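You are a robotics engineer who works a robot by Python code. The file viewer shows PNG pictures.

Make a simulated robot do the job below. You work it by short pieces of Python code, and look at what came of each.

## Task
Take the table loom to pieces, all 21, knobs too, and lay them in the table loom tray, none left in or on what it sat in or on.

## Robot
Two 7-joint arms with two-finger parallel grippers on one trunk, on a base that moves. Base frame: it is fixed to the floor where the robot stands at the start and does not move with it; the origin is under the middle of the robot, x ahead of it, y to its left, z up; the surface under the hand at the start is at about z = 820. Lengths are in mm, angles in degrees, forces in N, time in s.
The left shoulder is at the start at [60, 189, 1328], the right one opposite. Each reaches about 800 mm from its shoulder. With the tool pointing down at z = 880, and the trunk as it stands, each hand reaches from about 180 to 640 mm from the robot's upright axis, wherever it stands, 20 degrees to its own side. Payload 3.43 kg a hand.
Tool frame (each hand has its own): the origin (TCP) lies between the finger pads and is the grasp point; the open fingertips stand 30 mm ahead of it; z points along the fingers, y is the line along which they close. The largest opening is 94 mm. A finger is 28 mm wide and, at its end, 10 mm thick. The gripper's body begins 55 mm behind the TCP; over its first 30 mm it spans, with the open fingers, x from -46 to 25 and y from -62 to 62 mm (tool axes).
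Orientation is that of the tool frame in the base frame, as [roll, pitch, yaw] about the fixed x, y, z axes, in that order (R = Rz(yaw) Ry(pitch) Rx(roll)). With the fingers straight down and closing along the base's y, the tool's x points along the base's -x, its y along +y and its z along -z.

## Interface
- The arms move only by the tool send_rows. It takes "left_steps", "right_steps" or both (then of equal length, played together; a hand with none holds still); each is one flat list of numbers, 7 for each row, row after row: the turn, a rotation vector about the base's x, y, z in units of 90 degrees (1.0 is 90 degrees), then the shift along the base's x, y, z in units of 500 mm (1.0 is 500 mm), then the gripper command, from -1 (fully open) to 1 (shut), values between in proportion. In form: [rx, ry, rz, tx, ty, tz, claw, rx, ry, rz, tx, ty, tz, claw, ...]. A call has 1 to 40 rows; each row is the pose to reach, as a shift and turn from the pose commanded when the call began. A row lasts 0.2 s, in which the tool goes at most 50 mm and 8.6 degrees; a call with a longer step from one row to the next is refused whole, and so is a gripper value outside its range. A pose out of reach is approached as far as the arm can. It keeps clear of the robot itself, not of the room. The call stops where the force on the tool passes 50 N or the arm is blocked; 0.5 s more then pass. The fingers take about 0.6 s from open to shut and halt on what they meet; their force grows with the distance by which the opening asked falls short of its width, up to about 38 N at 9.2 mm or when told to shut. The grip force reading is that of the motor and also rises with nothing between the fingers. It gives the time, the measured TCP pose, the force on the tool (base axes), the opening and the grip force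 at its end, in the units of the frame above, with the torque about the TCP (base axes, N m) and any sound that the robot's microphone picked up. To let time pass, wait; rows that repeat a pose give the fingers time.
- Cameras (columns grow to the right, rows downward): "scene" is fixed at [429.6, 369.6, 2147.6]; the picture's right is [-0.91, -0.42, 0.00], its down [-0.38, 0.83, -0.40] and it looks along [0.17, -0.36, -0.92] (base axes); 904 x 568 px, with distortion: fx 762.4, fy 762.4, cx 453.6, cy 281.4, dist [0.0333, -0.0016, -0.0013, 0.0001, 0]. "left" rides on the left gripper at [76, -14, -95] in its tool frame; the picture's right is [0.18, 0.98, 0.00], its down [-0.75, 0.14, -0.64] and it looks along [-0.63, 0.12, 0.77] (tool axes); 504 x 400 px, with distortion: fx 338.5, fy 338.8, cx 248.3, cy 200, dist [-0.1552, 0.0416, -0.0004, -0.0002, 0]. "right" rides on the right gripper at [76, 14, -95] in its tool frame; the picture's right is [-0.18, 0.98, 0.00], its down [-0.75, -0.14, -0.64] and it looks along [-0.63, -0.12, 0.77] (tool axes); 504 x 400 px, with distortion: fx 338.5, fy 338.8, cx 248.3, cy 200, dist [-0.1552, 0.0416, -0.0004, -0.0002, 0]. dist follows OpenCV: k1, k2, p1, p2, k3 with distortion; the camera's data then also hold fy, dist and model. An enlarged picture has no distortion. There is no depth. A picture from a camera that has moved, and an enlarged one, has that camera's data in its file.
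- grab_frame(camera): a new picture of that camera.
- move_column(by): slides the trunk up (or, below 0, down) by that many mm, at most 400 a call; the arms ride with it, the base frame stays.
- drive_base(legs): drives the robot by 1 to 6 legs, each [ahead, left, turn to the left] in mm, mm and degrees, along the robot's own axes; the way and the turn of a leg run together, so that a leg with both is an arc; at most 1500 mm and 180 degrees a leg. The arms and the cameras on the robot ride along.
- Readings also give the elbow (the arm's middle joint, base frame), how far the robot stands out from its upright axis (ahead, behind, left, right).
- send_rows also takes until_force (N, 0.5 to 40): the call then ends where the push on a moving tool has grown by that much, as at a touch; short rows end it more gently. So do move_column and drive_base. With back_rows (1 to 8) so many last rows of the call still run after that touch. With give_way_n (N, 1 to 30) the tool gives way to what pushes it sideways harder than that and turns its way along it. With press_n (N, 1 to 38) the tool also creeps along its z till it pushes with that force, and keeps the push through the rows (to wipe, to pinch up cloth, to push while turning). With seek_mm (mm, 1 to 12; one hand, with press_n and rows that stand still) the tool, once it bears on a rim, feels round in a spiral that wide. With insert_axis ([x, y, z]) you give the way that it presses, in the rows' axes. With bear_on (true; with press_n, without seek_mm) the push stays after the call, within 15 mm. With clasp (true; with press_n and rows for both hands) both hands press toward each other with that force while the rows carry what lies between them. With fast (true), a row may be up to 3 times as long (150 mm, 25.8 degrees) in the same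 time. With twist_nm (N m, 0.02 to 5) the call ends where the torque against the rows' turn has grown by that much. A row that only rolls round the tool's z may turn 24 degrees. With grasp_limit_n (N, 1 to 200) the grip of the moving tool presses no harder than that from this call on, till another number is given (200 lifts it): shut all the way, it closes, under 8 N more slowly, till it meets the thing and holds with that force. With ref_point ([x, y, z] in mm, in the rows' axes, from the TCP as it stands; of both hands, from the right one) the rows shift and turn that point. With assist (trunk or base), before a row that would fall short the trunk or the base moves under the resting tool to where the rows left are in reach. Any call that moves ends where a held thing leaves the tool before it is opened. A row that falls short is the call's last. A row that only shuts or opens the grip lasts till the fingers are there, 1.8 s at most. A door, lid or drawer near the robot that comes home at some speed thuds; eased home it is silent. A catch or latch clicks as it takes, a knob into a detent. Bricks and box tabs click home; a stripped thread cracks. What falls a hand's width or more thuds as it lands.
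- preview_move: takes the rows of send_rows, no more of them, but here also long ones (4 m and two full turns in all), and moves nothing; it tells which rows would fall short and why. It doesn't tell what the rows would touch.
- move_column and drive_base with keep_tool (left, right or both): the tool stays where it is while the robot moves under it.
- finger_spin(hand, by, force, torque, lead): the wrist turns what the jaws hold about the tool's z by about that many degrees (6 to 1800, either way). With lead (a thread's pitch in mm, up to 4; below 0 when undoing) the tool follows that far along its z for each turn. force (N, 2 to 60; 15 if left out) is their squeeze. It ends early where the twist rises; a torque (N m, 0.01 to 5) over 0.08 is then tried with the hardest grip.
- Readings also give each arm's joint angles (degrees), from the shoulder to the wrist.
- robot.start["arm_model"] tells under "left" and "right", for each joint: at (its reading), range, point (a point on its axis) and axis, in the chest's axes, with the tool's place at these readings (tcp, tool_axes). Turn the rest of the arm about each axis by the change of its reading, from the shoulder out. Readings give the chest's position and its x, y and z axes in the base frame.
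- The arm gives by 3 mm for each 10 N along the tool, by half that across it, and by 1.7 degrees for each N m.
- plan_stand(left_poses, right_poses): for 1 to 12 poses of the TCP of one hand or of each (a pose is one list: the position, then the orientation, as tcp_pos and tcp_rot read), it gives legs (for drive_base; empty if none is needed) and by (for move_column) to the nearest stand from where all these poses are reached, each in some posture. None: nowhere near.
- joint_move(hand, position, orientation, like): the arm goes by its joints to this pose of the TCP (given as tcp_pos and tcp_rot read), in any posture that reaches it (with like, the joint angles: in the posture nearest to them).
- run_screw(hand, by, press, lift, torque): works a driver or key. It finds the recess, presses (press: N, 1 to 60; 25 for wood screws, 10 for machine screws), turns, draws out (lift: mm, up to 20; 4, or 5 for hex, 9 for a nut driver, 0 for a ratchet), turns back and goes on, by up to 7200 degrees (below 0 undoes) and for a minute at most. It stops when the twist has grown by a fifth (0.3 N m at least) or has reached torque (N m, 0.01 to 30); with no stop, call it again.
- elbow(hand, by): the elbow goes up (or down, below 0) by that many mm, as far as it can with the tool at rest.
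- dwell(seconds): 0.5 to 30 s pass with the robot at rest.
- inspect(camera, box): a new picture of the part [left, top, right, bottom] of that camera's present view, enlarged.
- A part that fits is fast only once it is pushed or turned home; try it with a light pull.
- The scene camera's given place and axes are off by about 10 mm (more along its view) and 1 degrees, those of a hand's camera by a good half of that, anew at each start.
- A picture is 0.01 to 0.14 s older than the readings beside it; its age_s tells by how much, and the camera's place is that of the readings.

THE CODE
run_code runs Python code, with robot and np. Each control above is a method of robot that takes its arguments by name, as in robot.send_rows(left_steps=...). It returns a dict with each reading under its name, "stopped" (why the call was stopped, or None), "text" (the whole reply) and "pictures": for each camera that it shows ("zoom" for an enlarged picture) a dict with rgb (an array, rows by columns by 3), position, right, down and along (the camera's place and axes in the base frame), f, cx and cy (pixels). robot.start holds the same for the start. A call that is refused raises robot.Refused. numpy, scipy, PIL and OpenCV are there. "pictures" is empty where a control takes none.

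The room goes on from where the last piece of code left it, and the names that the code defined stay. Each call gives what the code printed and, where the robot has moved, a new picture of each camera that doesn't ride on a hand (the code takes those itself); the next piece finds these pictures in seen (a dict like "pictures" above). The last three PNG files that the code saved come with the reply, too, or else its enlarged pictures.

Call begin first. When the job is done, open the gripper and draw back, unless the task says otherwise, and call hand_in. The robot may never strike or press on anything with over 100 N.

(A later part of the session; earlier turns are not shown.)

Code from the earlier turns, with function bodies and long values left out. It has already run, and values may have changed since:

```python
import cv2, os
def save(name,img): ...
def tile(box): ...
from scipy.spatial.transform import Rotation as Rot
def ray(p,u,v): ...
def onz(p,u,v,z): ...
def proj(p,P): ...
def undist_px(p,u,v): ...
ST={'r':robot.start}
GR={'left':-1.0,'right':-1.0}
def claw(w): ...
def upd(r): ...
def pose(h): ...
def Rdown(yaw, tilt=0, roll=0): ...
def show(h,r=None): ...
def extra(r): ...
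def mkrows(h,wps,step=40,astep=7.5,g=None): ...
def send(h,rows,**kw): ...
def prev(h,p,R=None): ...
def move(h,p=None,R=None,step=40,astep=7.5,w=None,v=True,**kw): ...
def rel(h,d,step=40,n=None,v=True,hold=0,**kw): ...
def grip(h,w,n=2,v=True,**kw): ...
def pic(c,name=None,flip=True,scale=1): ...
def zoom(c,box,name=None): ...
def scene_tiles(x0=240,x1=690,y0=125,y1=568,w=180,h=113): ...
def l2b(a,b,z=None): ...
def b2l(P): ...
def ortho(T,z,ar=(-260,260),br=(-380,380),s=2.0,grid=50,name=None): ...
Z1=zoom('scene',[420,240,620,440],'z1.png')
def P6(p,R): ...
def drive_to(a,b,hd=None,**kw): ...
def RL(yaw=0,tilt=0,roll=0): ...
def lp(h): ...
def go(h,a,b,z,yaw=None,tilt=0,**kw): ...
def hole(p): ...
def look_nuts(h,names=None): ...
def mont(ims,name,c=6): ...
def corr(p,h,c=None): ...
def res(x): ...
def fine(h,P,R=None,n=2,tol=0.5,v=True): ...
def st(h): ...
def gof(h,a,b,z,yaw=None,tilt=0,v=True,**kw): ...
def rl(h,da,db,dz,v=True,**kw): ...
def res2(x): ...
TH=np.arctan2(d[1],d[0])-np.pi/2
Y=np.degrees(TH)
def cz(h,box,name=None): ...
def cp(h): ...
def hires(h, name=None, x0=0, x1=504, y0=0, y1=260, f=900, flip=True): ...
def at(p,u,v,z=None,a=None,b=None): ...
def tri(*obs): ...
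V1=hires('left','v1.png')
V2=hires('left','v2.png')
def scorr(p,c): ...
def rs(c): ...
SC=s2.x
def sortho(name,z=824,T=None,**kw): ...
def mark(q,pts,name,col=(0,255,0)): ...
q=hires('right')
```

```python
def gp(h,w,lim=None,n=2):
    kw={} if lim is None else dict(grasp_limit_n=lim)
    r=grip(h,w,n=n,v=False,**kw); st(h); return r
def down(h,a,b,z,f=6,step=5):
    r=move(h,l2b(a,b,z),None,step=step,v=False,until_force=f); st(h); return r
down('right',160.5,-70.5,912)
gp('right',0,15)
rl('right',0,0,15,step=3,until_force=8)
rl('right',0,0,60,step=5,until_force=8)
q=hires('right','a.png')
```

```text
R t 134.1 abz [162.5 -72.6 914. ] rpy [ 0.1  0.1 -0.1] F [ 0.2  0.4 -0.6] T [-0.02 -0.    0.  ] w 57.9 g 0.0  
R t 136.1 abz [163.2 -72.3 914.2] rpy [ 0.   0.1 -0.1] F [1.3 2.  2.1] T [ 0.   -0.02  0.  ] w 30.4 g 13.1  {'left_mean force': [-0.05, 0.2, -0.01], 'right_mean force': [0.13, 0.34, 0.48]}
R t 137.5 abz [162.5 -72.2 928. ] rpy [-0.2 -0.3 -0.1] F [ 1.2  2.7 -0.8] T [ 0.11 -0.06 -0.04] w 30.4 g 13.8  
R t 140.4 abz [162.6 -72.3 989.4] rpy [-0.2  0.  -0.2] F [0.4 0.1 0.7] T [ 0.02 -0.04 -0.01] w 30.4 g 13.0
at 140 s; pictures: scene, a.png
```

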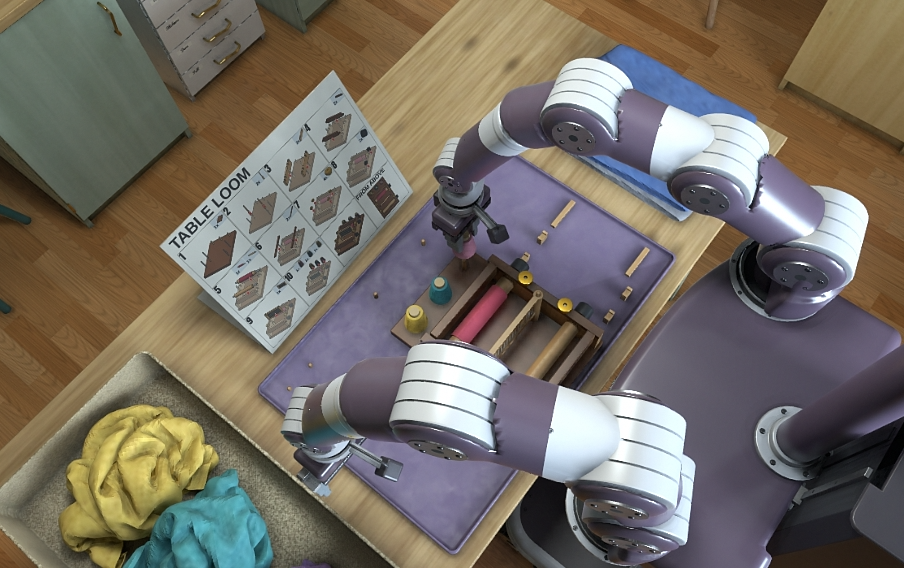

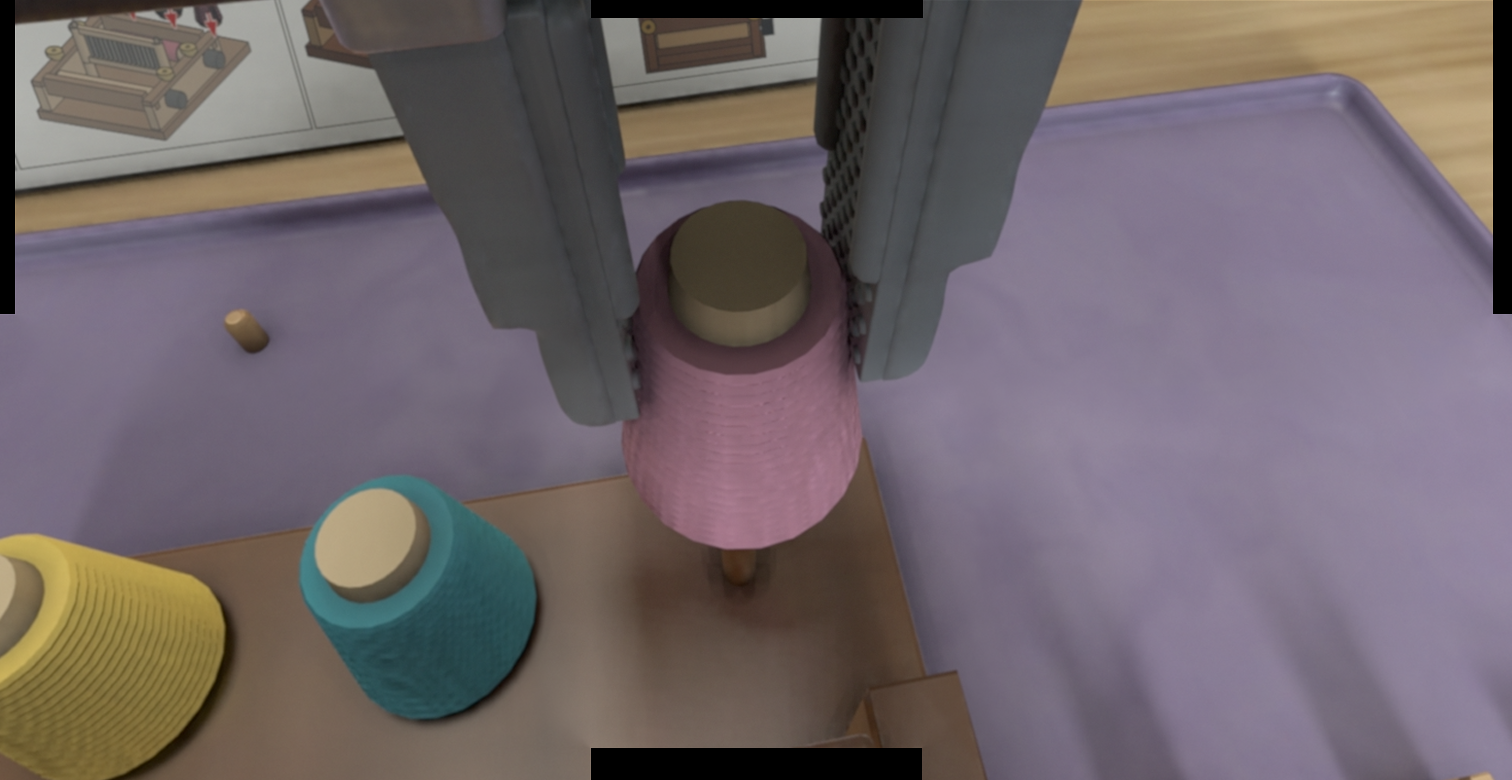

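```python
CMD={}
def meas(h):
    r=ST['r']; return np.array(r[h+'_tcp_pos'],float), Rot.from_euler('xyz',r[h+'_tcp_rot'],degrees=True)
def upd(r):
    if 'left_tcp_pos' in r:
        ST['r']=r; CMD.clear()
    return r
def cmd(h): return CMD.get(h) or meas(h)
def send(h,rows,**kw):
    flat=[float(x) for r in rows for x in r]; p0,R0=cmd(h); o='left' if h=='right' else 'right'; co=CMD.get(o)
    r=upd(robot.send_rows(**{h+'_steps':flat},**kw))
    if co is not None: CMD[o]=co
    pm,Rm=meas(h); pp=p0+np.array(rows[-1][3:6])*500; Rp=Rot.from_rotvec(np.array(rows[-1][:3])*np.pi/2)*R0
    if not r['stopped'] and np.linalg.norm(pm-pp)<5 and (Rm*Rp.inv()).magnitude()<0.03:
        k=0.35 if np.linalg.norm(rows[-1][:6])>0 else 0.15
        CMD[h]=(pp+k*(pm-pp),Rot.from_rotvec(k*(Rm*Rp.inv()).as_rotvec())*Rp)
    return r
def mkrows(h,wps,step=40,astep=7.5,g=None):
    p0,R0=cmd(h); rows=[]; pc,Rc=p0,R0
    g=GR[h] if g is None else g
    for (p,R) in wps:
        p=pc if p is None else np.array(p,float); R=Rc if R is None else R
        dv=(R*Rc.inv()).as_rotvec()
        n=int(max(1,np.ceil(np.linalg.norm(p-pc)/step),np.ceil(np.degrees(np.linalg.norm(dv))/astep)))
        for i in range(1,n+1):
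            pi=pc+(p-pc)*i/n; Ri=Rot.from_rotvec(dv*i/n)*Rc
            rows.append(list((Ri*R0.inv()).as_rotvec()/(np.pi/2))+list((pi-p0)/500)+[g])
        pc,Rc=p,R
    return rows
def move(h,p=None,R=None,step=40,astep=7.5,w=None,v=True,**kw):
    if w is not None: GR[h]=claw(w)
    p0,R0=cmd(h)
    p=p0 if p is None else np.array(p,float); R=R0 if R is None else R
    for it in range(6):
        rows=mkrows(h,[(p,R)],step,astep)
        r=send(h,rows[:40],**kw)
        if len(rows)<=40 or r['stopped']: break
    if v: st(h)
    return r
def st(h):
    r=ST['r']; p,R=pose(h); e=(R*RL(0).inv()).as_euler('xyz',degrees=True).round(1)
    F=np.array(r.get(h+'_mean force',r[h+'_contact_force'])); Rz=Rot.from_euler('z',-TH)
    ex={k:v for k,v in extra(r).items() if 'allow a turn' not in k and 'mean force' not in k and not k.startswith('stopped in')}
    print(h[0].upper(),'t',r['time_s'],'abz',lp(h),'rpy',e,'F',Rz.apply(F).round(1),'T',Rz.apply(r[h+'_torque']).round(2),'w',r[h+'_gripper_width'],'g',r[h+'_grasp_force'],(r['stopped'] or '')[:110],ex or '')
def gs(h,a,b,z,yaw=None,tilt=0,**kw):
    # safe go: preview first, raise on trouble
    R=None if yaw is None else RL(yaw,tilt)
    t=prev(h,l2b(a,b,z),R)
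    if 'every row' not in t: raise RuntimeError(t)
    r=go(h,a,b,z,yaw,tilt,**kw)
    if r['stopped']: st(h); raise RuntimeError('stopped')
    return r
def setdown(h,a,b,z,yaw=None,f=3,over=6):
    gs(h,a,b,z+12,yaw,step=25,v=False)
    r=move(h,l2b(a,b,z-over),None if yaw is None else RL(yaw),step=1.5,until_force=f); return r
gs('right',245,-285,990,0,step=30)
setdown('right',245,-285,894,0)
```

```text
R t 142.4 abz [ 245.7 -286.7  989.1] rpy [ 0.1  0.2 -0. ] F [ 0.7 -0.4  0.1] T [-0.   -0.03  0.01] w 30.4 g 13.1  
R t 146.1 abz [ 245.4 -284.9  894.2] rpy [ 0.1  0.2 -0. ] F [-0.8 -0.6 -0.1] T [ 0.03  0.02 -0.01] w 30.4 g 13.2 stopped in row 9 (right hand): the force on the tool changed by as much as was asked; the commanded pose now l
at 146 s; pictures: scene
```

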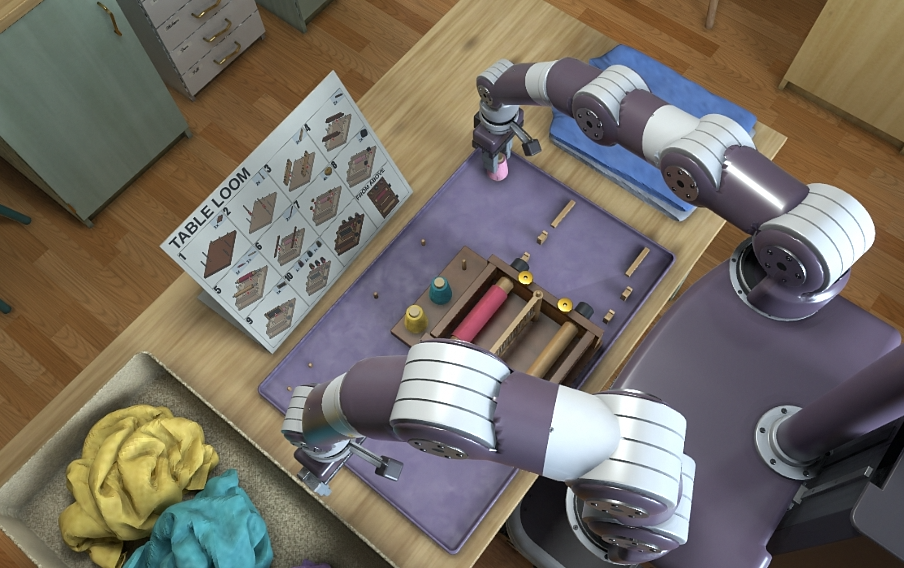

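```python
gp('right',52); rl('right',0,0,90,step=15)
def bobbin(b,tb):
    gs('right',160.5,b,990,0,w=56,v=False); gs('right',160.5,b,945,0,step=20)
    r=down('right',160.5,b,913)
    assert not r['stopped']
    r=gp('right',0,15); assert 26<r['right_gripper_width']<36
    r=rl('right',0,0,78,step=5,until_force=8); assert not r['stopped'] and r['right_gripper_width']>26
    gs('right',210,-130,991,0,step=30,v=False); gs('right',245,tb,991,0,step=30,v=False)
    r=setdown('right',245,tb,893,0); assert r['stopped']
    gp('right',50); rl('right',0,0,90,step=15)
bobbin(0,-215)
bobbin(70,-145)
gs('right',170,-200,1020,0,w=94)
q=hires('right','a.png')
```

```text
R t 146.7 abz [ 245.4 -284.8  894. ] rpy [ 0.2  0.3 -0. ] F [-0.1  0.2 -0. ] T [0.   0.   0.02] w 51.7 g 0.1  
R t 148.2 abz [ 247.  -285.4  984.1] rpy [ 0.1  0.2 -0. ] F [-0.4  0.3 -0.2] T [0.04 0.   0.02] w 51.7 g 0.1  
R t 151.9 abz [ 1.601e+02 -5.000e-01  9.460e+02] rpy [-0.3 -0.2  0.1] F [ 0.7  0.2 -0.1] T [-0.   -0.03  0.01] w 56.4 g 0.1  
R t 153.8 abz [160.2  -0.  914. ] rpy [-0.2 -0.4 -0. ] F [ 1.1 -0.8  0.2] T [0.02 0.01 0.01] w 56.4 g 0.1  
R t 155.8 abz [1.597e+02 4.000e-01 9.140e+02] rpy [-0.4 -0.1  0.1] F [-0.2 -0.1 -0.1] T [0.02 0.01 0.  ] w 30.5 g 14.3  
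R t 159.5 abz [1.590e+02 2.000e-01 9.925e+02] rpy [-0.5 -0.2  0.1] F [0.3 0.1 0. ] T [0.01 0.   0.04] w 30.5 g 15.0  
R t 166.0 abz [ 245.6 -215.2  894. ] rpy [ 0.2 -0.3  0.2] F [ 0.6 -0.5  0.5] T [ 0.   -0.01  0.04] w 30.5 g 14.1 stopped in row 10 (right hand): the force on the tool changed by as much as was asked; the commanded pose now  
R t 167.4 abz [ 244.8 -214.3  893.8] rpy [ 0.3 -0.2  0.2] F [-0.2  0.1  0. ] T [-0.01  0.01  0.01] w 49.5 g 0.1  
R t 169.0 abz [ 244.3 -213.5  985.8] rpy [ 0.3 -0.2  0.2] F [ 0.1 -0.1  0.4] T [0.01 0.   0.01] w 49.5 g 0.0  
R t 172.3 abz [159.9  69.7 945.3] rpy [-0.1  0.3 -0.3] F [ 0.3 -1.3 -0.1] T [0.02 0.   0.  ] w 55.4 g 0.0  
R t 174.4 abz [160.6  71.7 913.3] rpy [-0.   0.3 -0.3] F [ 0.  -0.1 -0.6] T [-0.01 -0.03  0.03] w 55.4 g 0.1  
R t 176.3 abz [159.7  69.6 913.4] rpy [-0.1  0.2  0.1] F [-0.1 -0.8  0.1] T [-0.08 -0.02  0.05] w 30.7 g 15.0  
R t 180.5 abz [160.1  69.6 992. ] rpy [-0.1  0.1  0.2] F [ 0.6  0.9 -0.4] T [ 0.02 -0.    0.  ] w 30.7 g 14.6  
R t 187.5 abz [ 247.1 -144.4  892.9] rpy [ 0.2 -0.3 -0.3] F [-1.7 -0.3  0.6] T [0.04 0.06 0.05] w 30.7 g 14.6 stopped in row 10 (right hand): the force on the tool changed by as much as was asked; the commanded pose now  
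R t 188.2 abz [ 247.1 -144.5  893.8] rpy [ 0.3 -0.2 -0.3] F [-0.5  0.   0. ] T [-0.02 -0.01  0.01] w 49.6 g 0.0  
R t 189.9 abz [ 244.8 -146.8  982.4] rpy [ 0.2 -0.3 -0.3] F [ 0.5  0.4 -0.1] T [0.01 0.03 0.01] w 49.6 g 0.0  
R t 191.1 abz [ 169.6 -200.3 1020.4] rpy [-0.1  0.1  0.1] F [ 0.2 -1.4  0.1] T [-0.01 -0.03  0.03] w 93.7 g 0.0
at 191 s; pictures: scene, a.png
```

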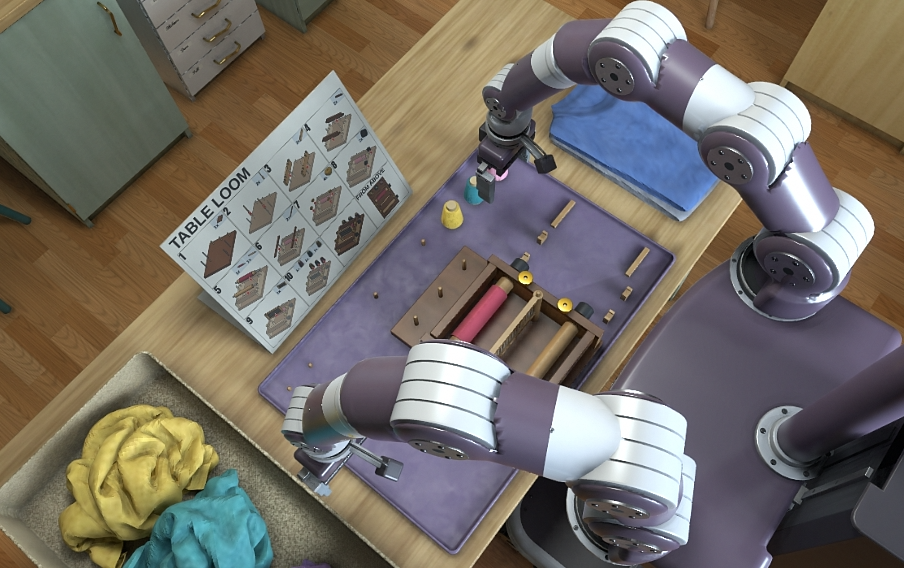

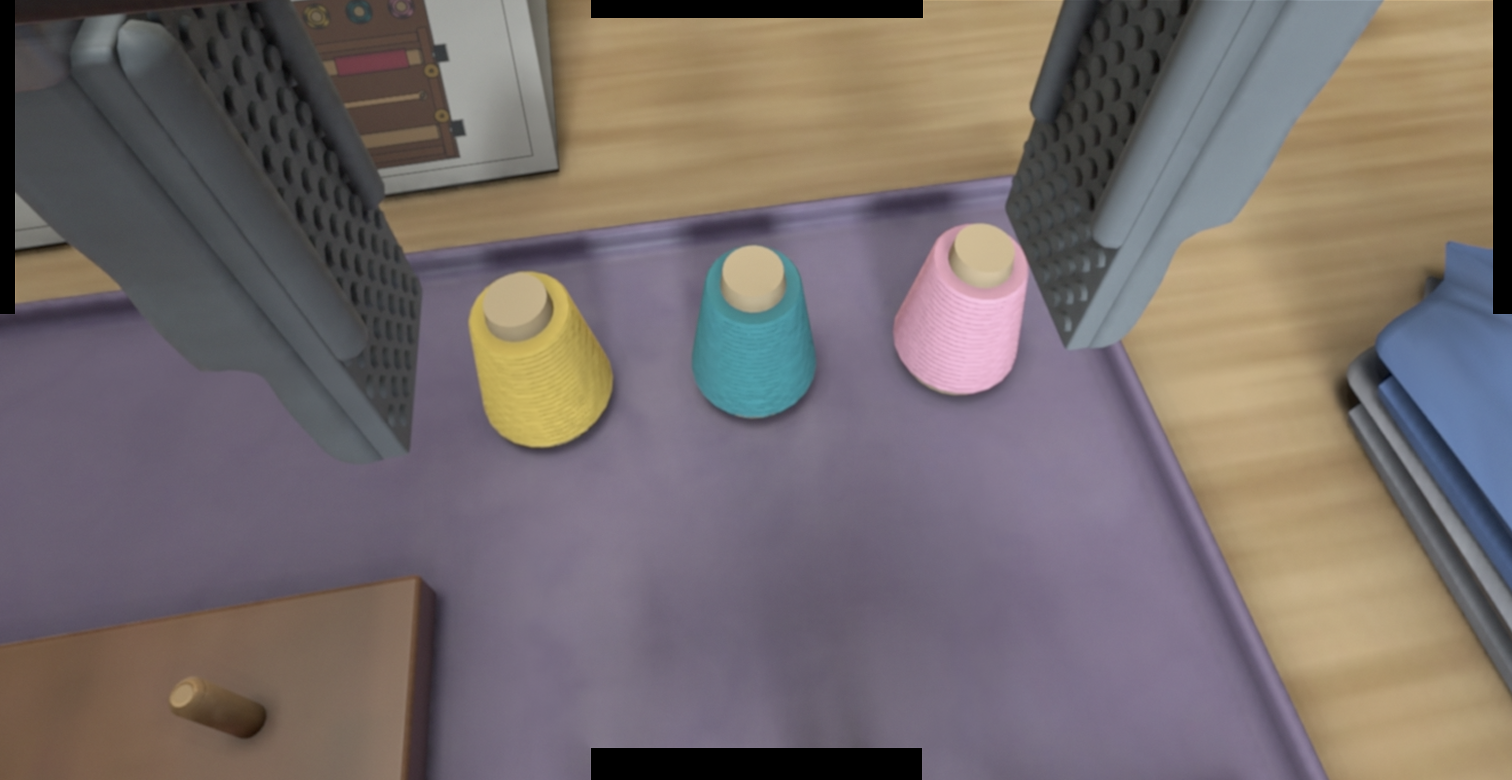

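```python
np.set_printoptions(suppress=True)
gs('right',60,-300,1060,0,v=False)
for h in ('left','right'):
  for yaw in (90,-90):
    ps=[P6(l2b(*P),RL(yaw)) for P in [(0,0,955),(0,0,1070),(260,0,1070),(260,0,895)]]
    print(h,yaw,robot.plan_stand(**{h+'_poses':ps})['text'].replace('\n',' '))
print(prev('left',l2b(260,0,895),RL(-90)))
print(ST['r']['text'])
```

```text
left 90 legs: [[75.0, 0.0, 0.0], [0.0, 0.0, -15.0]] by: -100.0
left -90 legs: [[75.0, 0.0, 0.0], [0.0, 0.0, -15.0]] by: -100.0
right 90 legs: [[75.0, 0.0, 0.0], [0.0, 0.0, 15.0]] by: -100.0
right -90 legs: [[75.0, 0.0, 0.0], [0.0, 0.0, 15.0]] by: -100.0
left hand would fall short: row 12 (row 12: joint 6 at its end (1 is at the shoulder); short by 26.0 mm and 5.0 degrees; no clear posture reaches the last pose from here; it does with the base 100.0 mm ahead and 0.0 to the left; it does with the tool turned by [-7.0, -29.0, 0.0] degrees about the base axes; with assist the robot looks for a place from which the rows are in reach)
time_s: 192.5
left_tcp_pos: [677.5, 239.9, 1081.8]
left_tcp_rot: [-179.9, -0.2, 165.1]
left_contact_force: [-0.3, 1.0, -0.3]
left_torque: [0.06, -0.01, 0.03]
left_gripper_width: 93.7
left_grasp_force: 0.0
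left_joint angles: [24.5, 15.2, 47.1, 87.6, 0.2, 30.2, -25.3]
left_elbow: [514.9, 210.7, 1502.2]
right_tcp_pos: [533.3, -381.2, 1060.5]
right_tcp_rot: [-180.0, -0.1, 166.0]
right_contact_force: [0.5, 0.1, 0.1]
right_torque: [0.01, -0.01, -0.01]
right_gripper_width: 93.7
right_grasp_force: 0.1
right_joint angles: [17.6, 28.8, 28.4, 100.7, 0.0, 22.0, -17.8]
right_elbow: [419.7, -314.7, 1504.7]
right joints allow a turn about the tool's z of: [190.0, -150.0]
trunk travel left (down, up): [-880.0, 110.0]
robot x, y, heading: [212.0, 5.9, -14.0]
stands out: [458.0, 241.0, 402.0, 361.0]
chest position: [215.1, 6.2, 1307.4]
chest axes: [[0.9696, -0.2447, -0.0018], [0.2447, 0.9696, -0.0002], [0.0018, -0.0003, 1.0]]
at 193 s; pictures: scene
```

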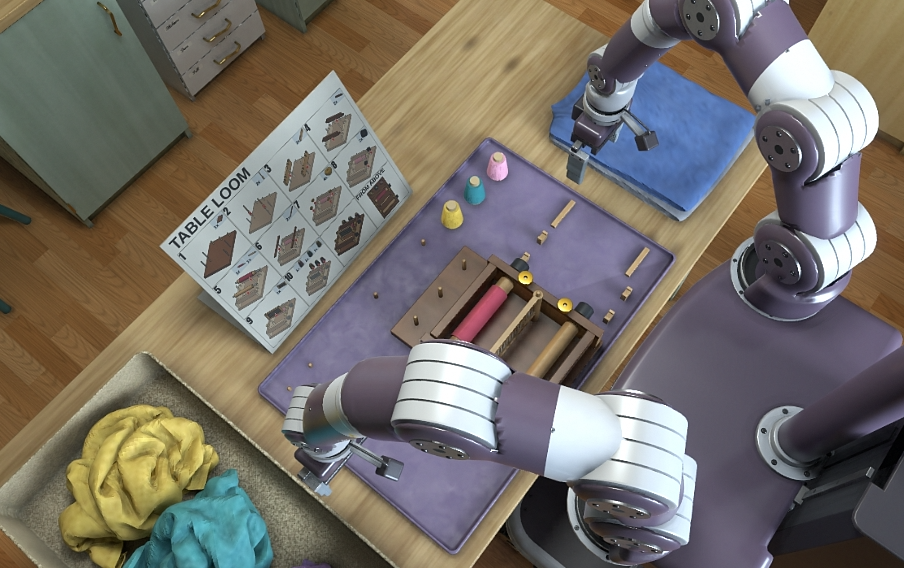

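```python
r=drive_to(-335,-130,Y)
print(lp('left'),lp('right'))
gs('left',0,0,1060,-90,w=36)
print(prev('left',l2b(260,0,895),RL(-90)))
gs('left',0,0,1005,-90,step=20)
q=hires('left'); mark(q,[(0,-70,959),(0,0,950),(42,-95,921.3),(-42,-95,921.3)],'a.png')
```

```text
None [196.6, -114.6, -14.2] [-332.7 -122.9]
[  57.8  214.1 1081.7] [  72.9 -424.7 1059.6]
L t 197.5 abz [  -0.2    1.1 1059.9] rpy [ -0.1   0.  -89.8] F [0.2 0.3 0.1] T [ 0.01  0.02 -0.01] w 35.8 g 0.1  
every row is in reach
L t 198.5 abz [   0.9   -1.6 1006.3] rpy [ -0.4   0.1 -89.8] F [ 0.  -0.6  0.2] T [0.   0.02 0.01] w 35.8 g 0.1
at 199 s; pictures: scene, a.png
```

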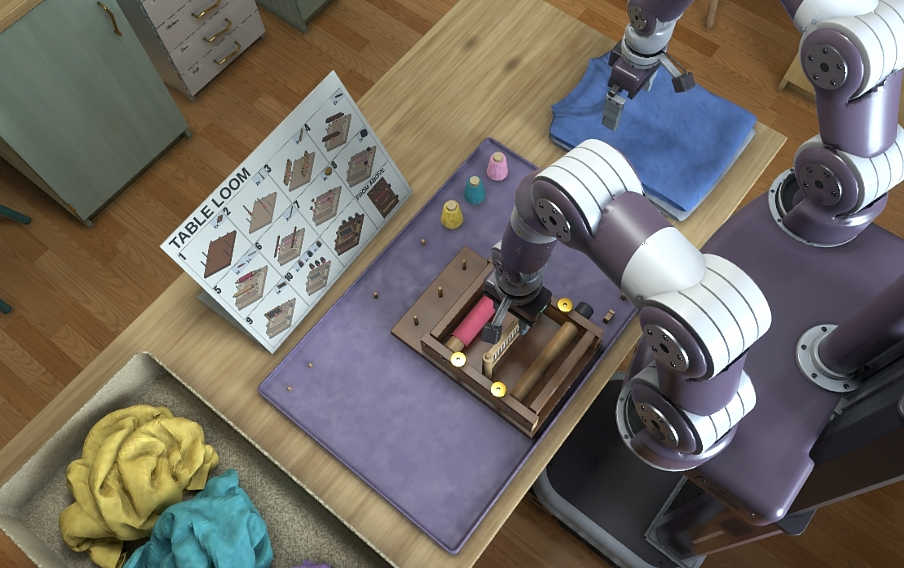

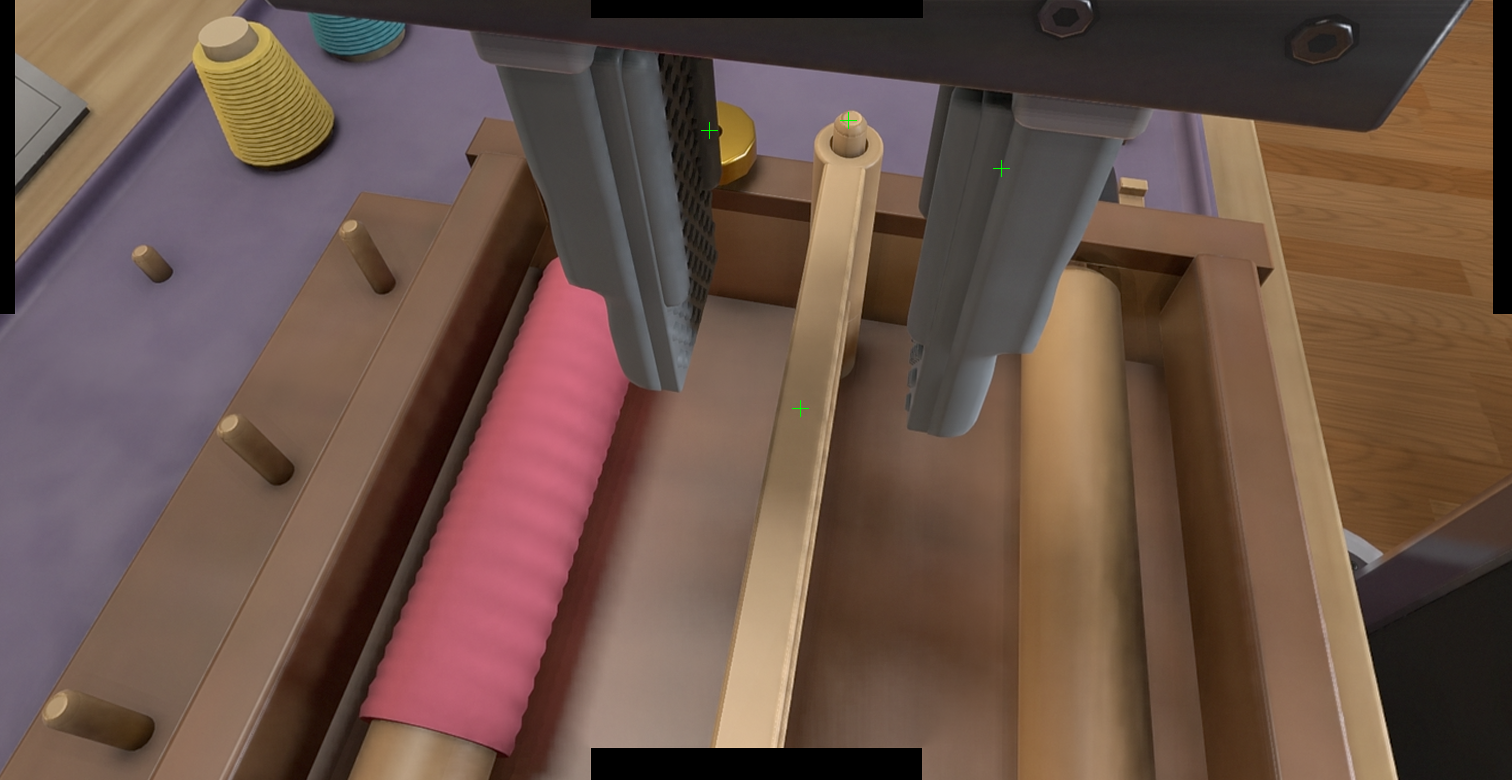

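```python
r=move('left',l2b(0,0,958),RL(-90),step=5,until_force=6)
gp('left',0,20)
rl('left',0,0,25,step=2.5,until_force=6)
q=hires('left','a.png'); z=zoom('scene',[440,270,600,420],'b.png')
```

```text
L t 201.0 abz [  1.2  -2.5 958.2] rpy [ -0.3   0.1 -89.9] F [ 0.   0.6 -0.3] T [-0.   -0.02  0.03] w 35.8 g 0.0  
L t 202.7 abz [  0.8  -2.4 958.2] rpy [ -0.1   0.1 -90.1] F [-0.2  0.   0.1] T [-0.01 -0.04  0.02] w 9.1 g 25.0  
L t 205.2 abz [  1.7  -2.3 982.4] rpy [ -0.2   0.1 -90. ] F [-2.4 -0.8 -0.9] T [ 0.02  0.01 -0.05] w 9.1 g 25.4
at 205 s; pictures: scene, a.png, b.png
```

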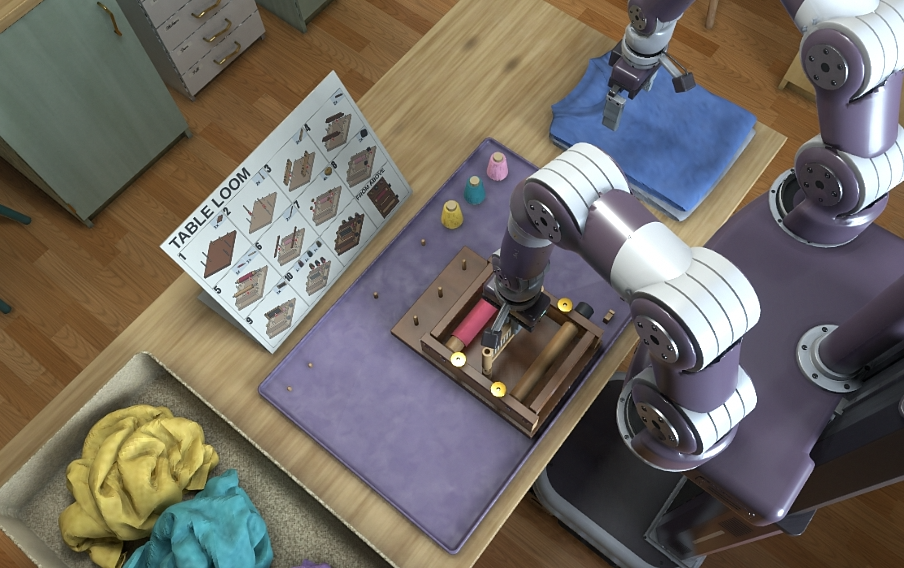

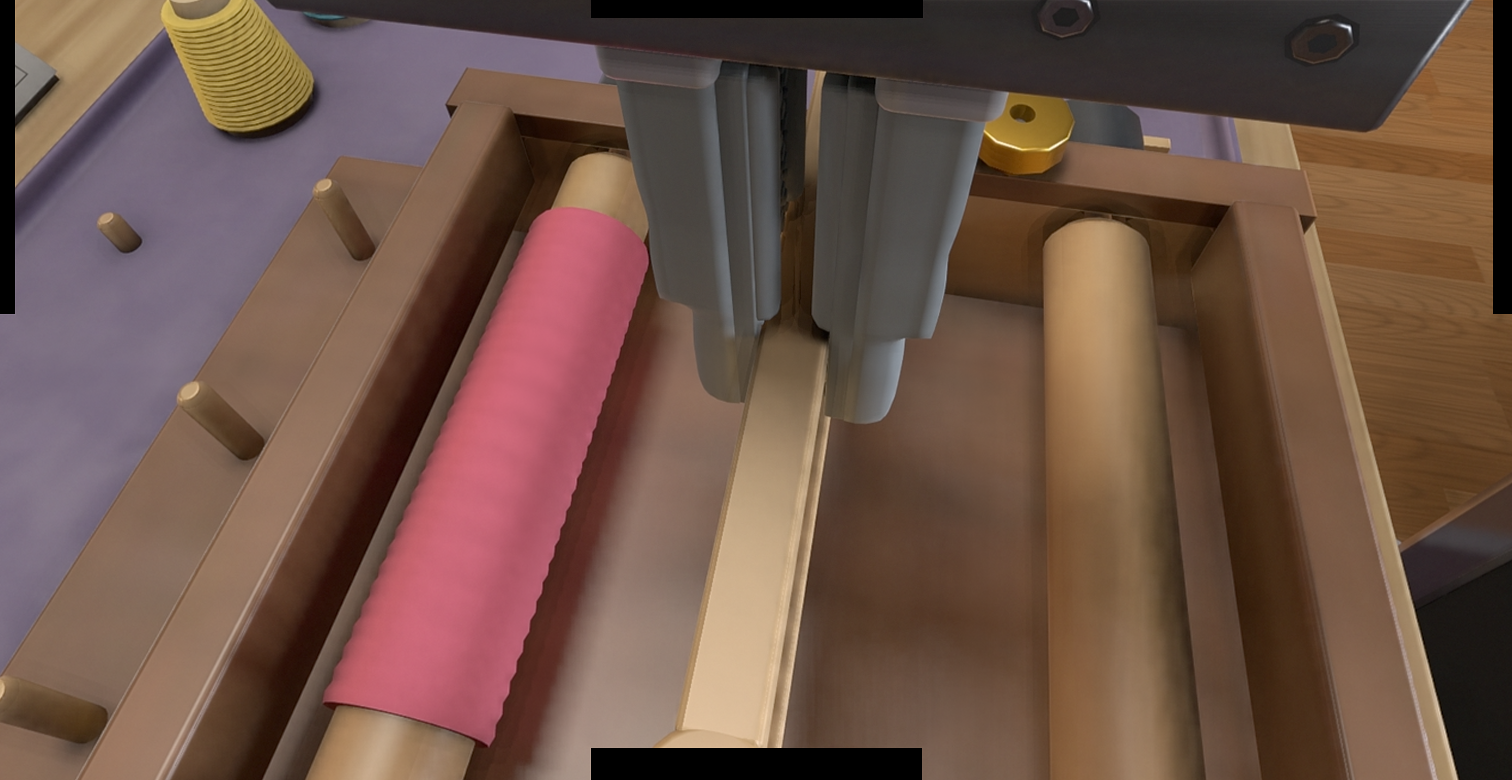

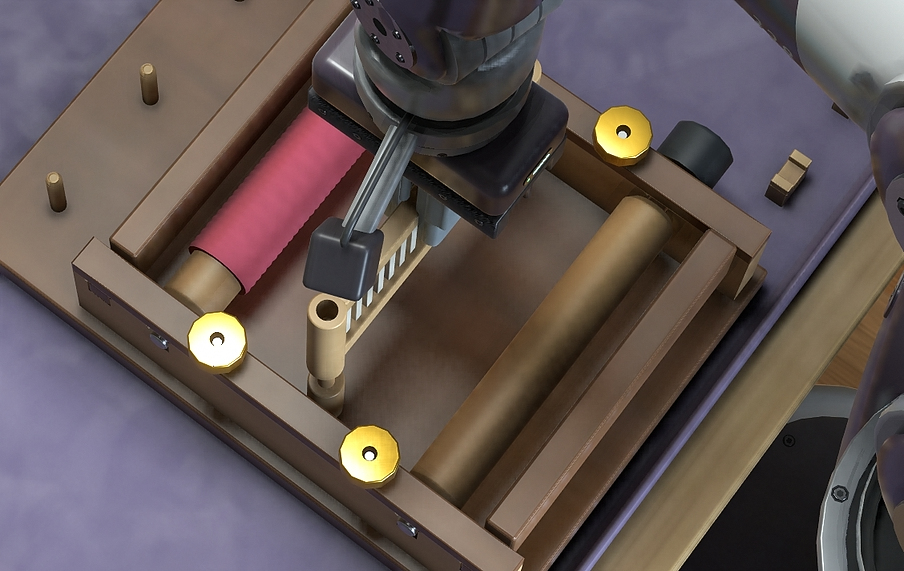

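```python
rl('left',-1,0,25,step=2.5,until_force=6)
rl('left',0,0,55,step=3,until_force=6)
z=zoom('scene',[440,270,600,420],'b.png'); q=hires('left','a.png')
```

```text
L t 207.9 abz [  -0.2   -1.3 1006.9] rpy [ -0.1   0.1 -90. ] F [ 0.5  0.6 -0.5] T [-0.03  0.01 -0.03] w 9.1 g 24.7  
L t 212.1 abz [  -0.7   -1.3 1062.5] rpy [ -0.2   0.1 -90. ] F [ 0.3  0.4 -0.8] T [0.02 0.01 0.01] w 9.1 g 24.6
at 212 s; pictures: scene, b.png, a.png
```

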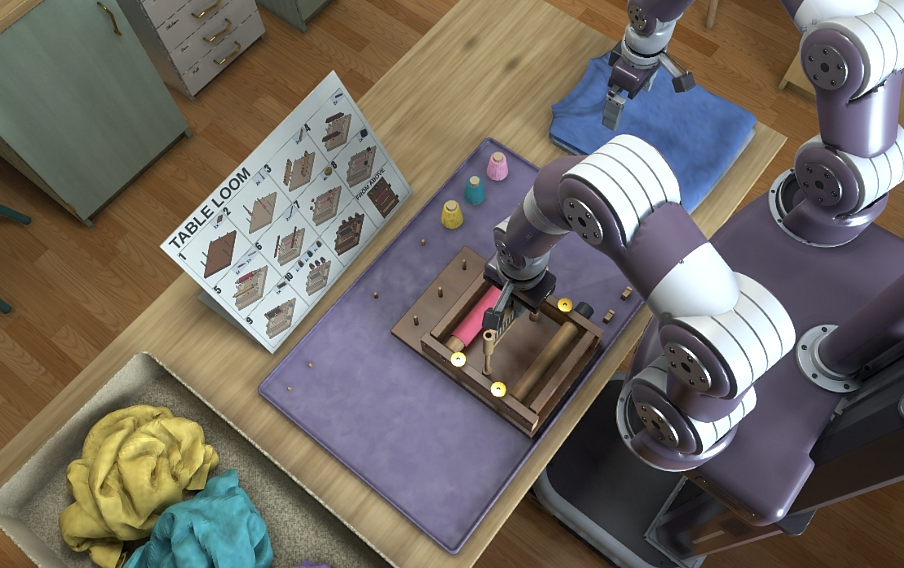

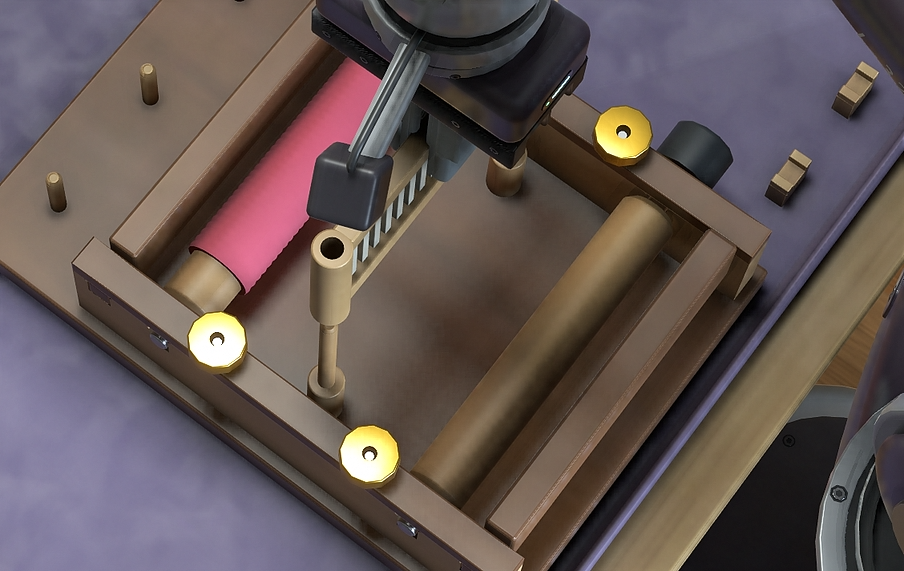

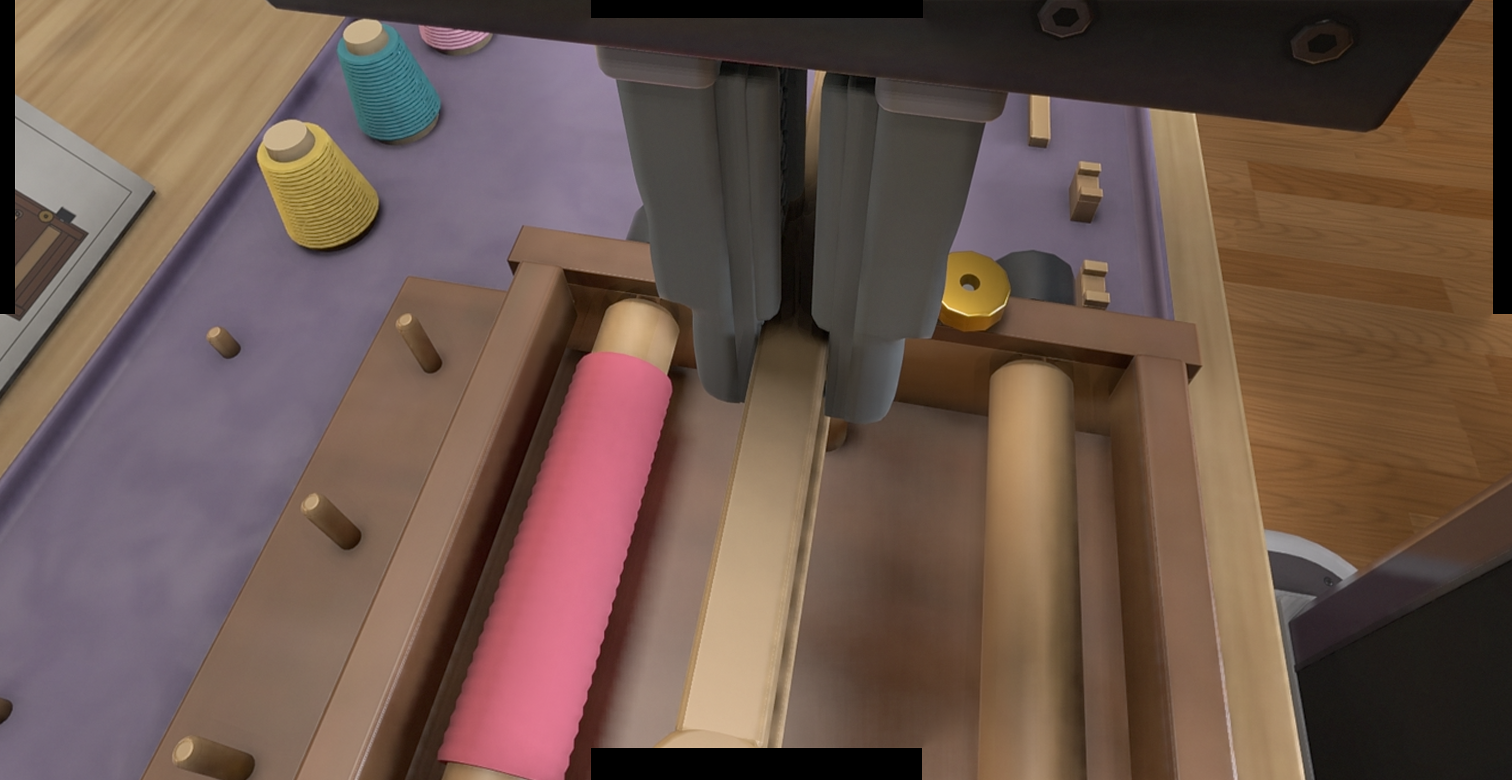

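```python
zz=scorr(z,SC); print(at(zz,331,246,a=0),at(zz,330,312,a=0),at(zz,326,378,a=0))
gs('left',0,-1.5,1072,-90,v=False)
gs('left',260,-1.8,1060,-90,step=25,v=False)
gs('left',260,-1.8,940,-90,step=15)
z=zoom('scene',[340,220,450,320],'b.png'); zz=scorr(z,SC); q=hires('left'); mark(q,[(260,-70,840)],'a.png')
```

```text
[   0.    71.8 1064.5] [  0.   69.8 978.6] [  0.  70. 886.]
L t 217.4 abz [261.6  -1.3 939.2] rpy [  0.1   0.1 -89.8] F [0.8 0.2 0. ] T [0.02 0.01 0.02] w 9.1 g 24.8
at 217 s; pictures: scene, b.png, a.png
```

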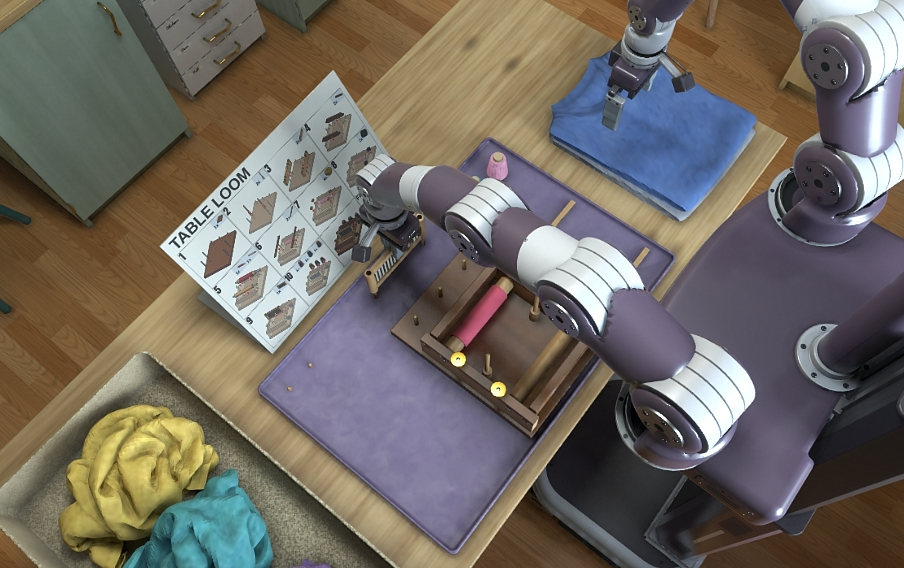

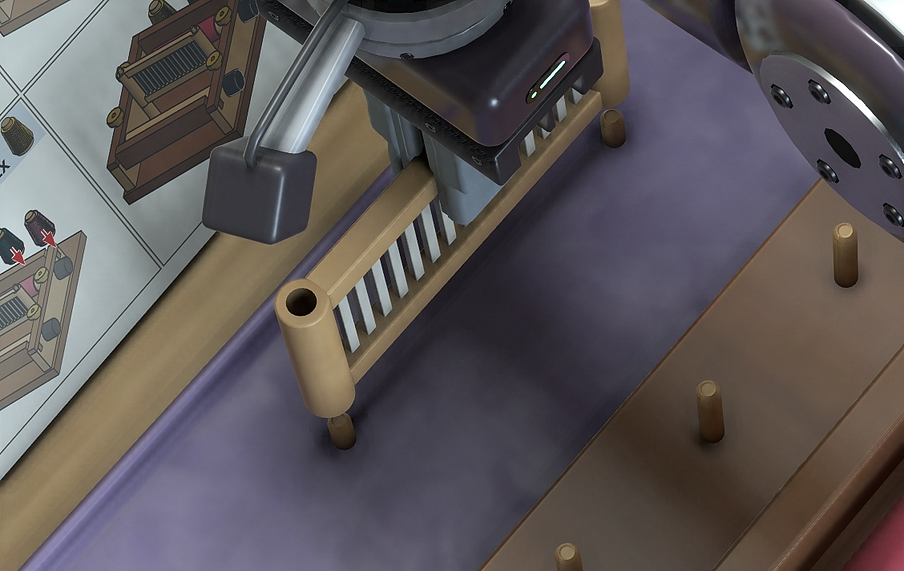

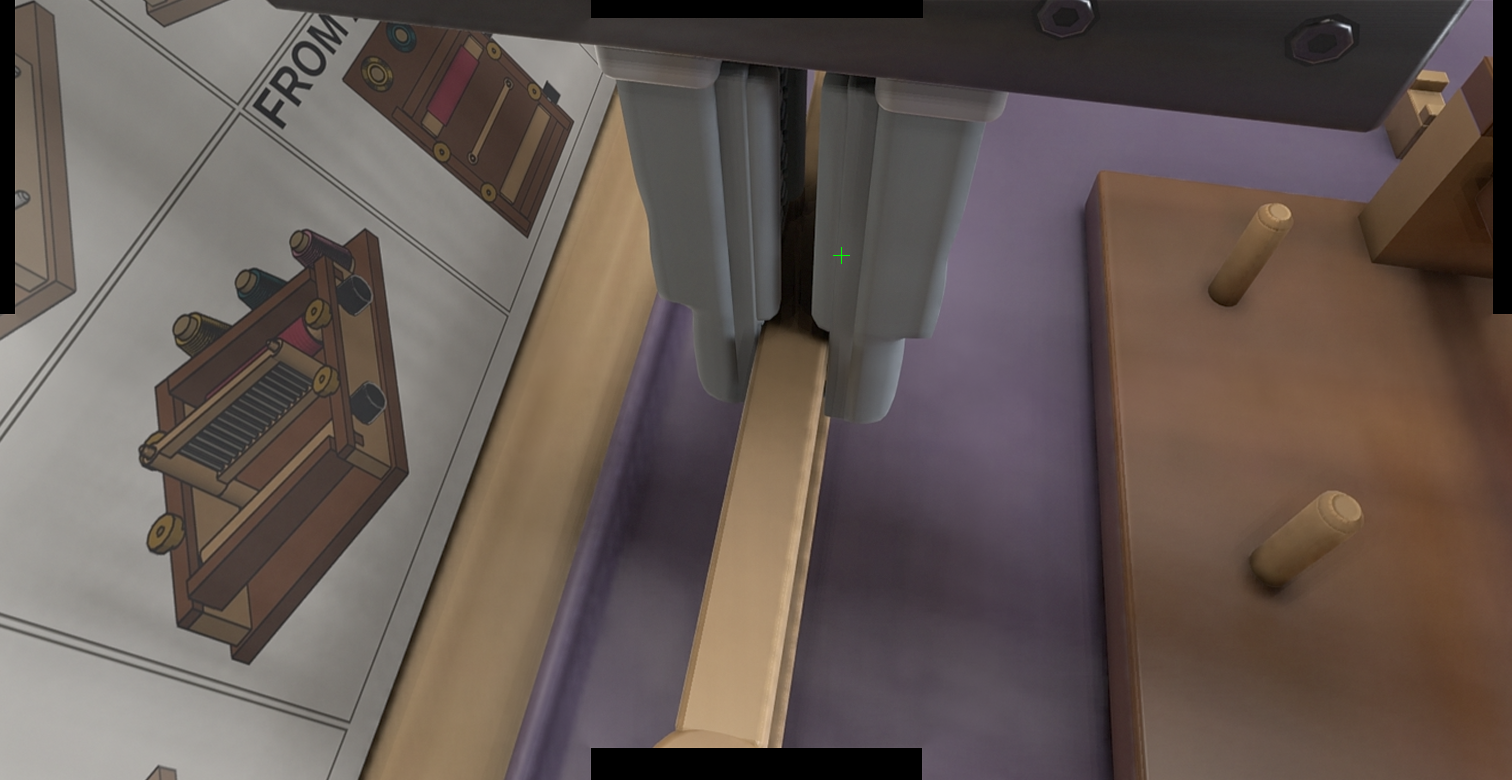

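```python
print(at(zz,301,301,z=931.5),at(zz,338,421,z=840),at(zz,610,115,z=840))
r=move('left',l2b(260,-1.8,890),RL(-90),step=1.5,until_force=4)
z=zoom('scene',[340,220,450,320],'b.png')
```

```text
[262.   69.4 931.5] [260.7  69.9 840. ] [261.4 -70.9 840. ]
L t 223.8 abz [260.5  -2.6 901.3] rpy [  0.1   0.1 -89.8] F [-0.9  1.1 -0.2] T [ 0.02  0.04 -0.01] w 9.1 g 24.9 stopped in row 30 (left hand): the force on the tool changed by as much as was asked; the commanded pose now l
at 224 s; pictures: scene, b.png
```

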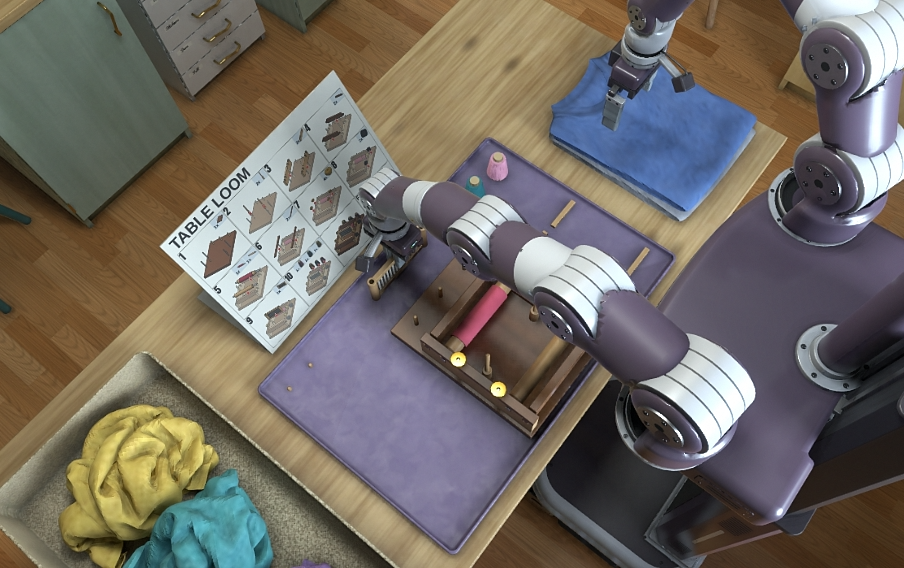

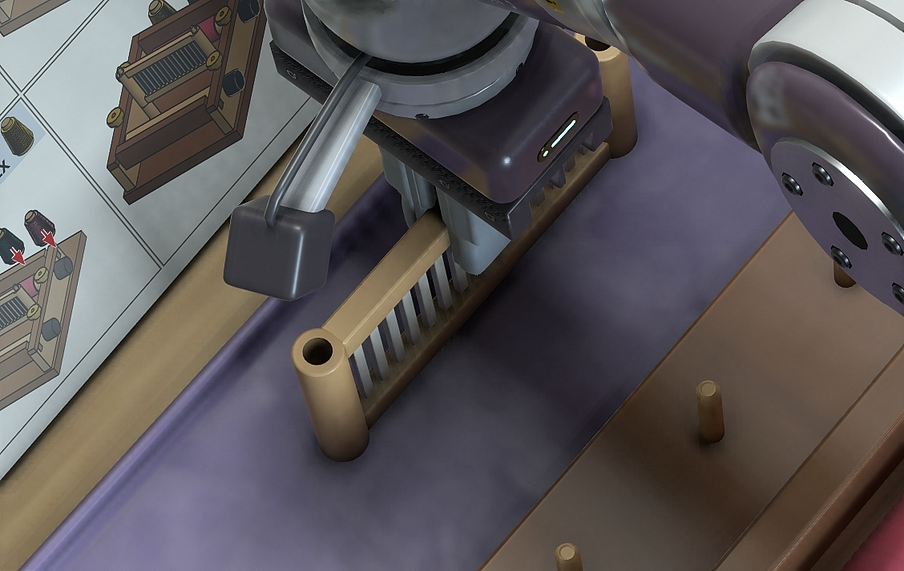

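```python
gp('left',34); rl('left',0,0,40,step=10); gs('left',240,0,1060,-90,step=25,v=False)
gs('left',60,200,1080,-30,v=False)
r=drive_to(-400,-20,Y)
print(lp('left'),lp('right'))
gs('right',70,-126,1030,90,w=52,v=False); gs('right',70,-126,965,90,step=20)
q=hires('right'); mark(q,[(70,-130,885),(70,-106,901),(42,-95,921.3),(0,-70,959)],'a.png')
```

```text
L t 224.6 abz [259.   -3.  901.1] rpy [  0.1   0.1 -89.8] F [ 0.2  0.1 -0.3] T [ 0.01 -0.02  0.03] w 34.0 g 0.0  
L t 225.9 abz [258.3  -1.6 941.9] rpy [  0.1   0.1 -89.8] F [-0.7 -0.3  0.8] T [-0.01 -0.01 -0.03] w 34.0 g 0.0  
None [155.0, -0.7, -14.0] [-400.8  -22.5]
[ -10.7  302.4 1080.4] [   3.3 -320.7 1061. ]
R t 235.8 abz [  71.1 -126.6  964.1] rpy [ 0.2 -0.  90.3] F [ 0.4 -0.2 -0.6] T [0.04 0.01 0.01] w 51.7 g 0.1
at 236 s; pictures: scene, a.png
```

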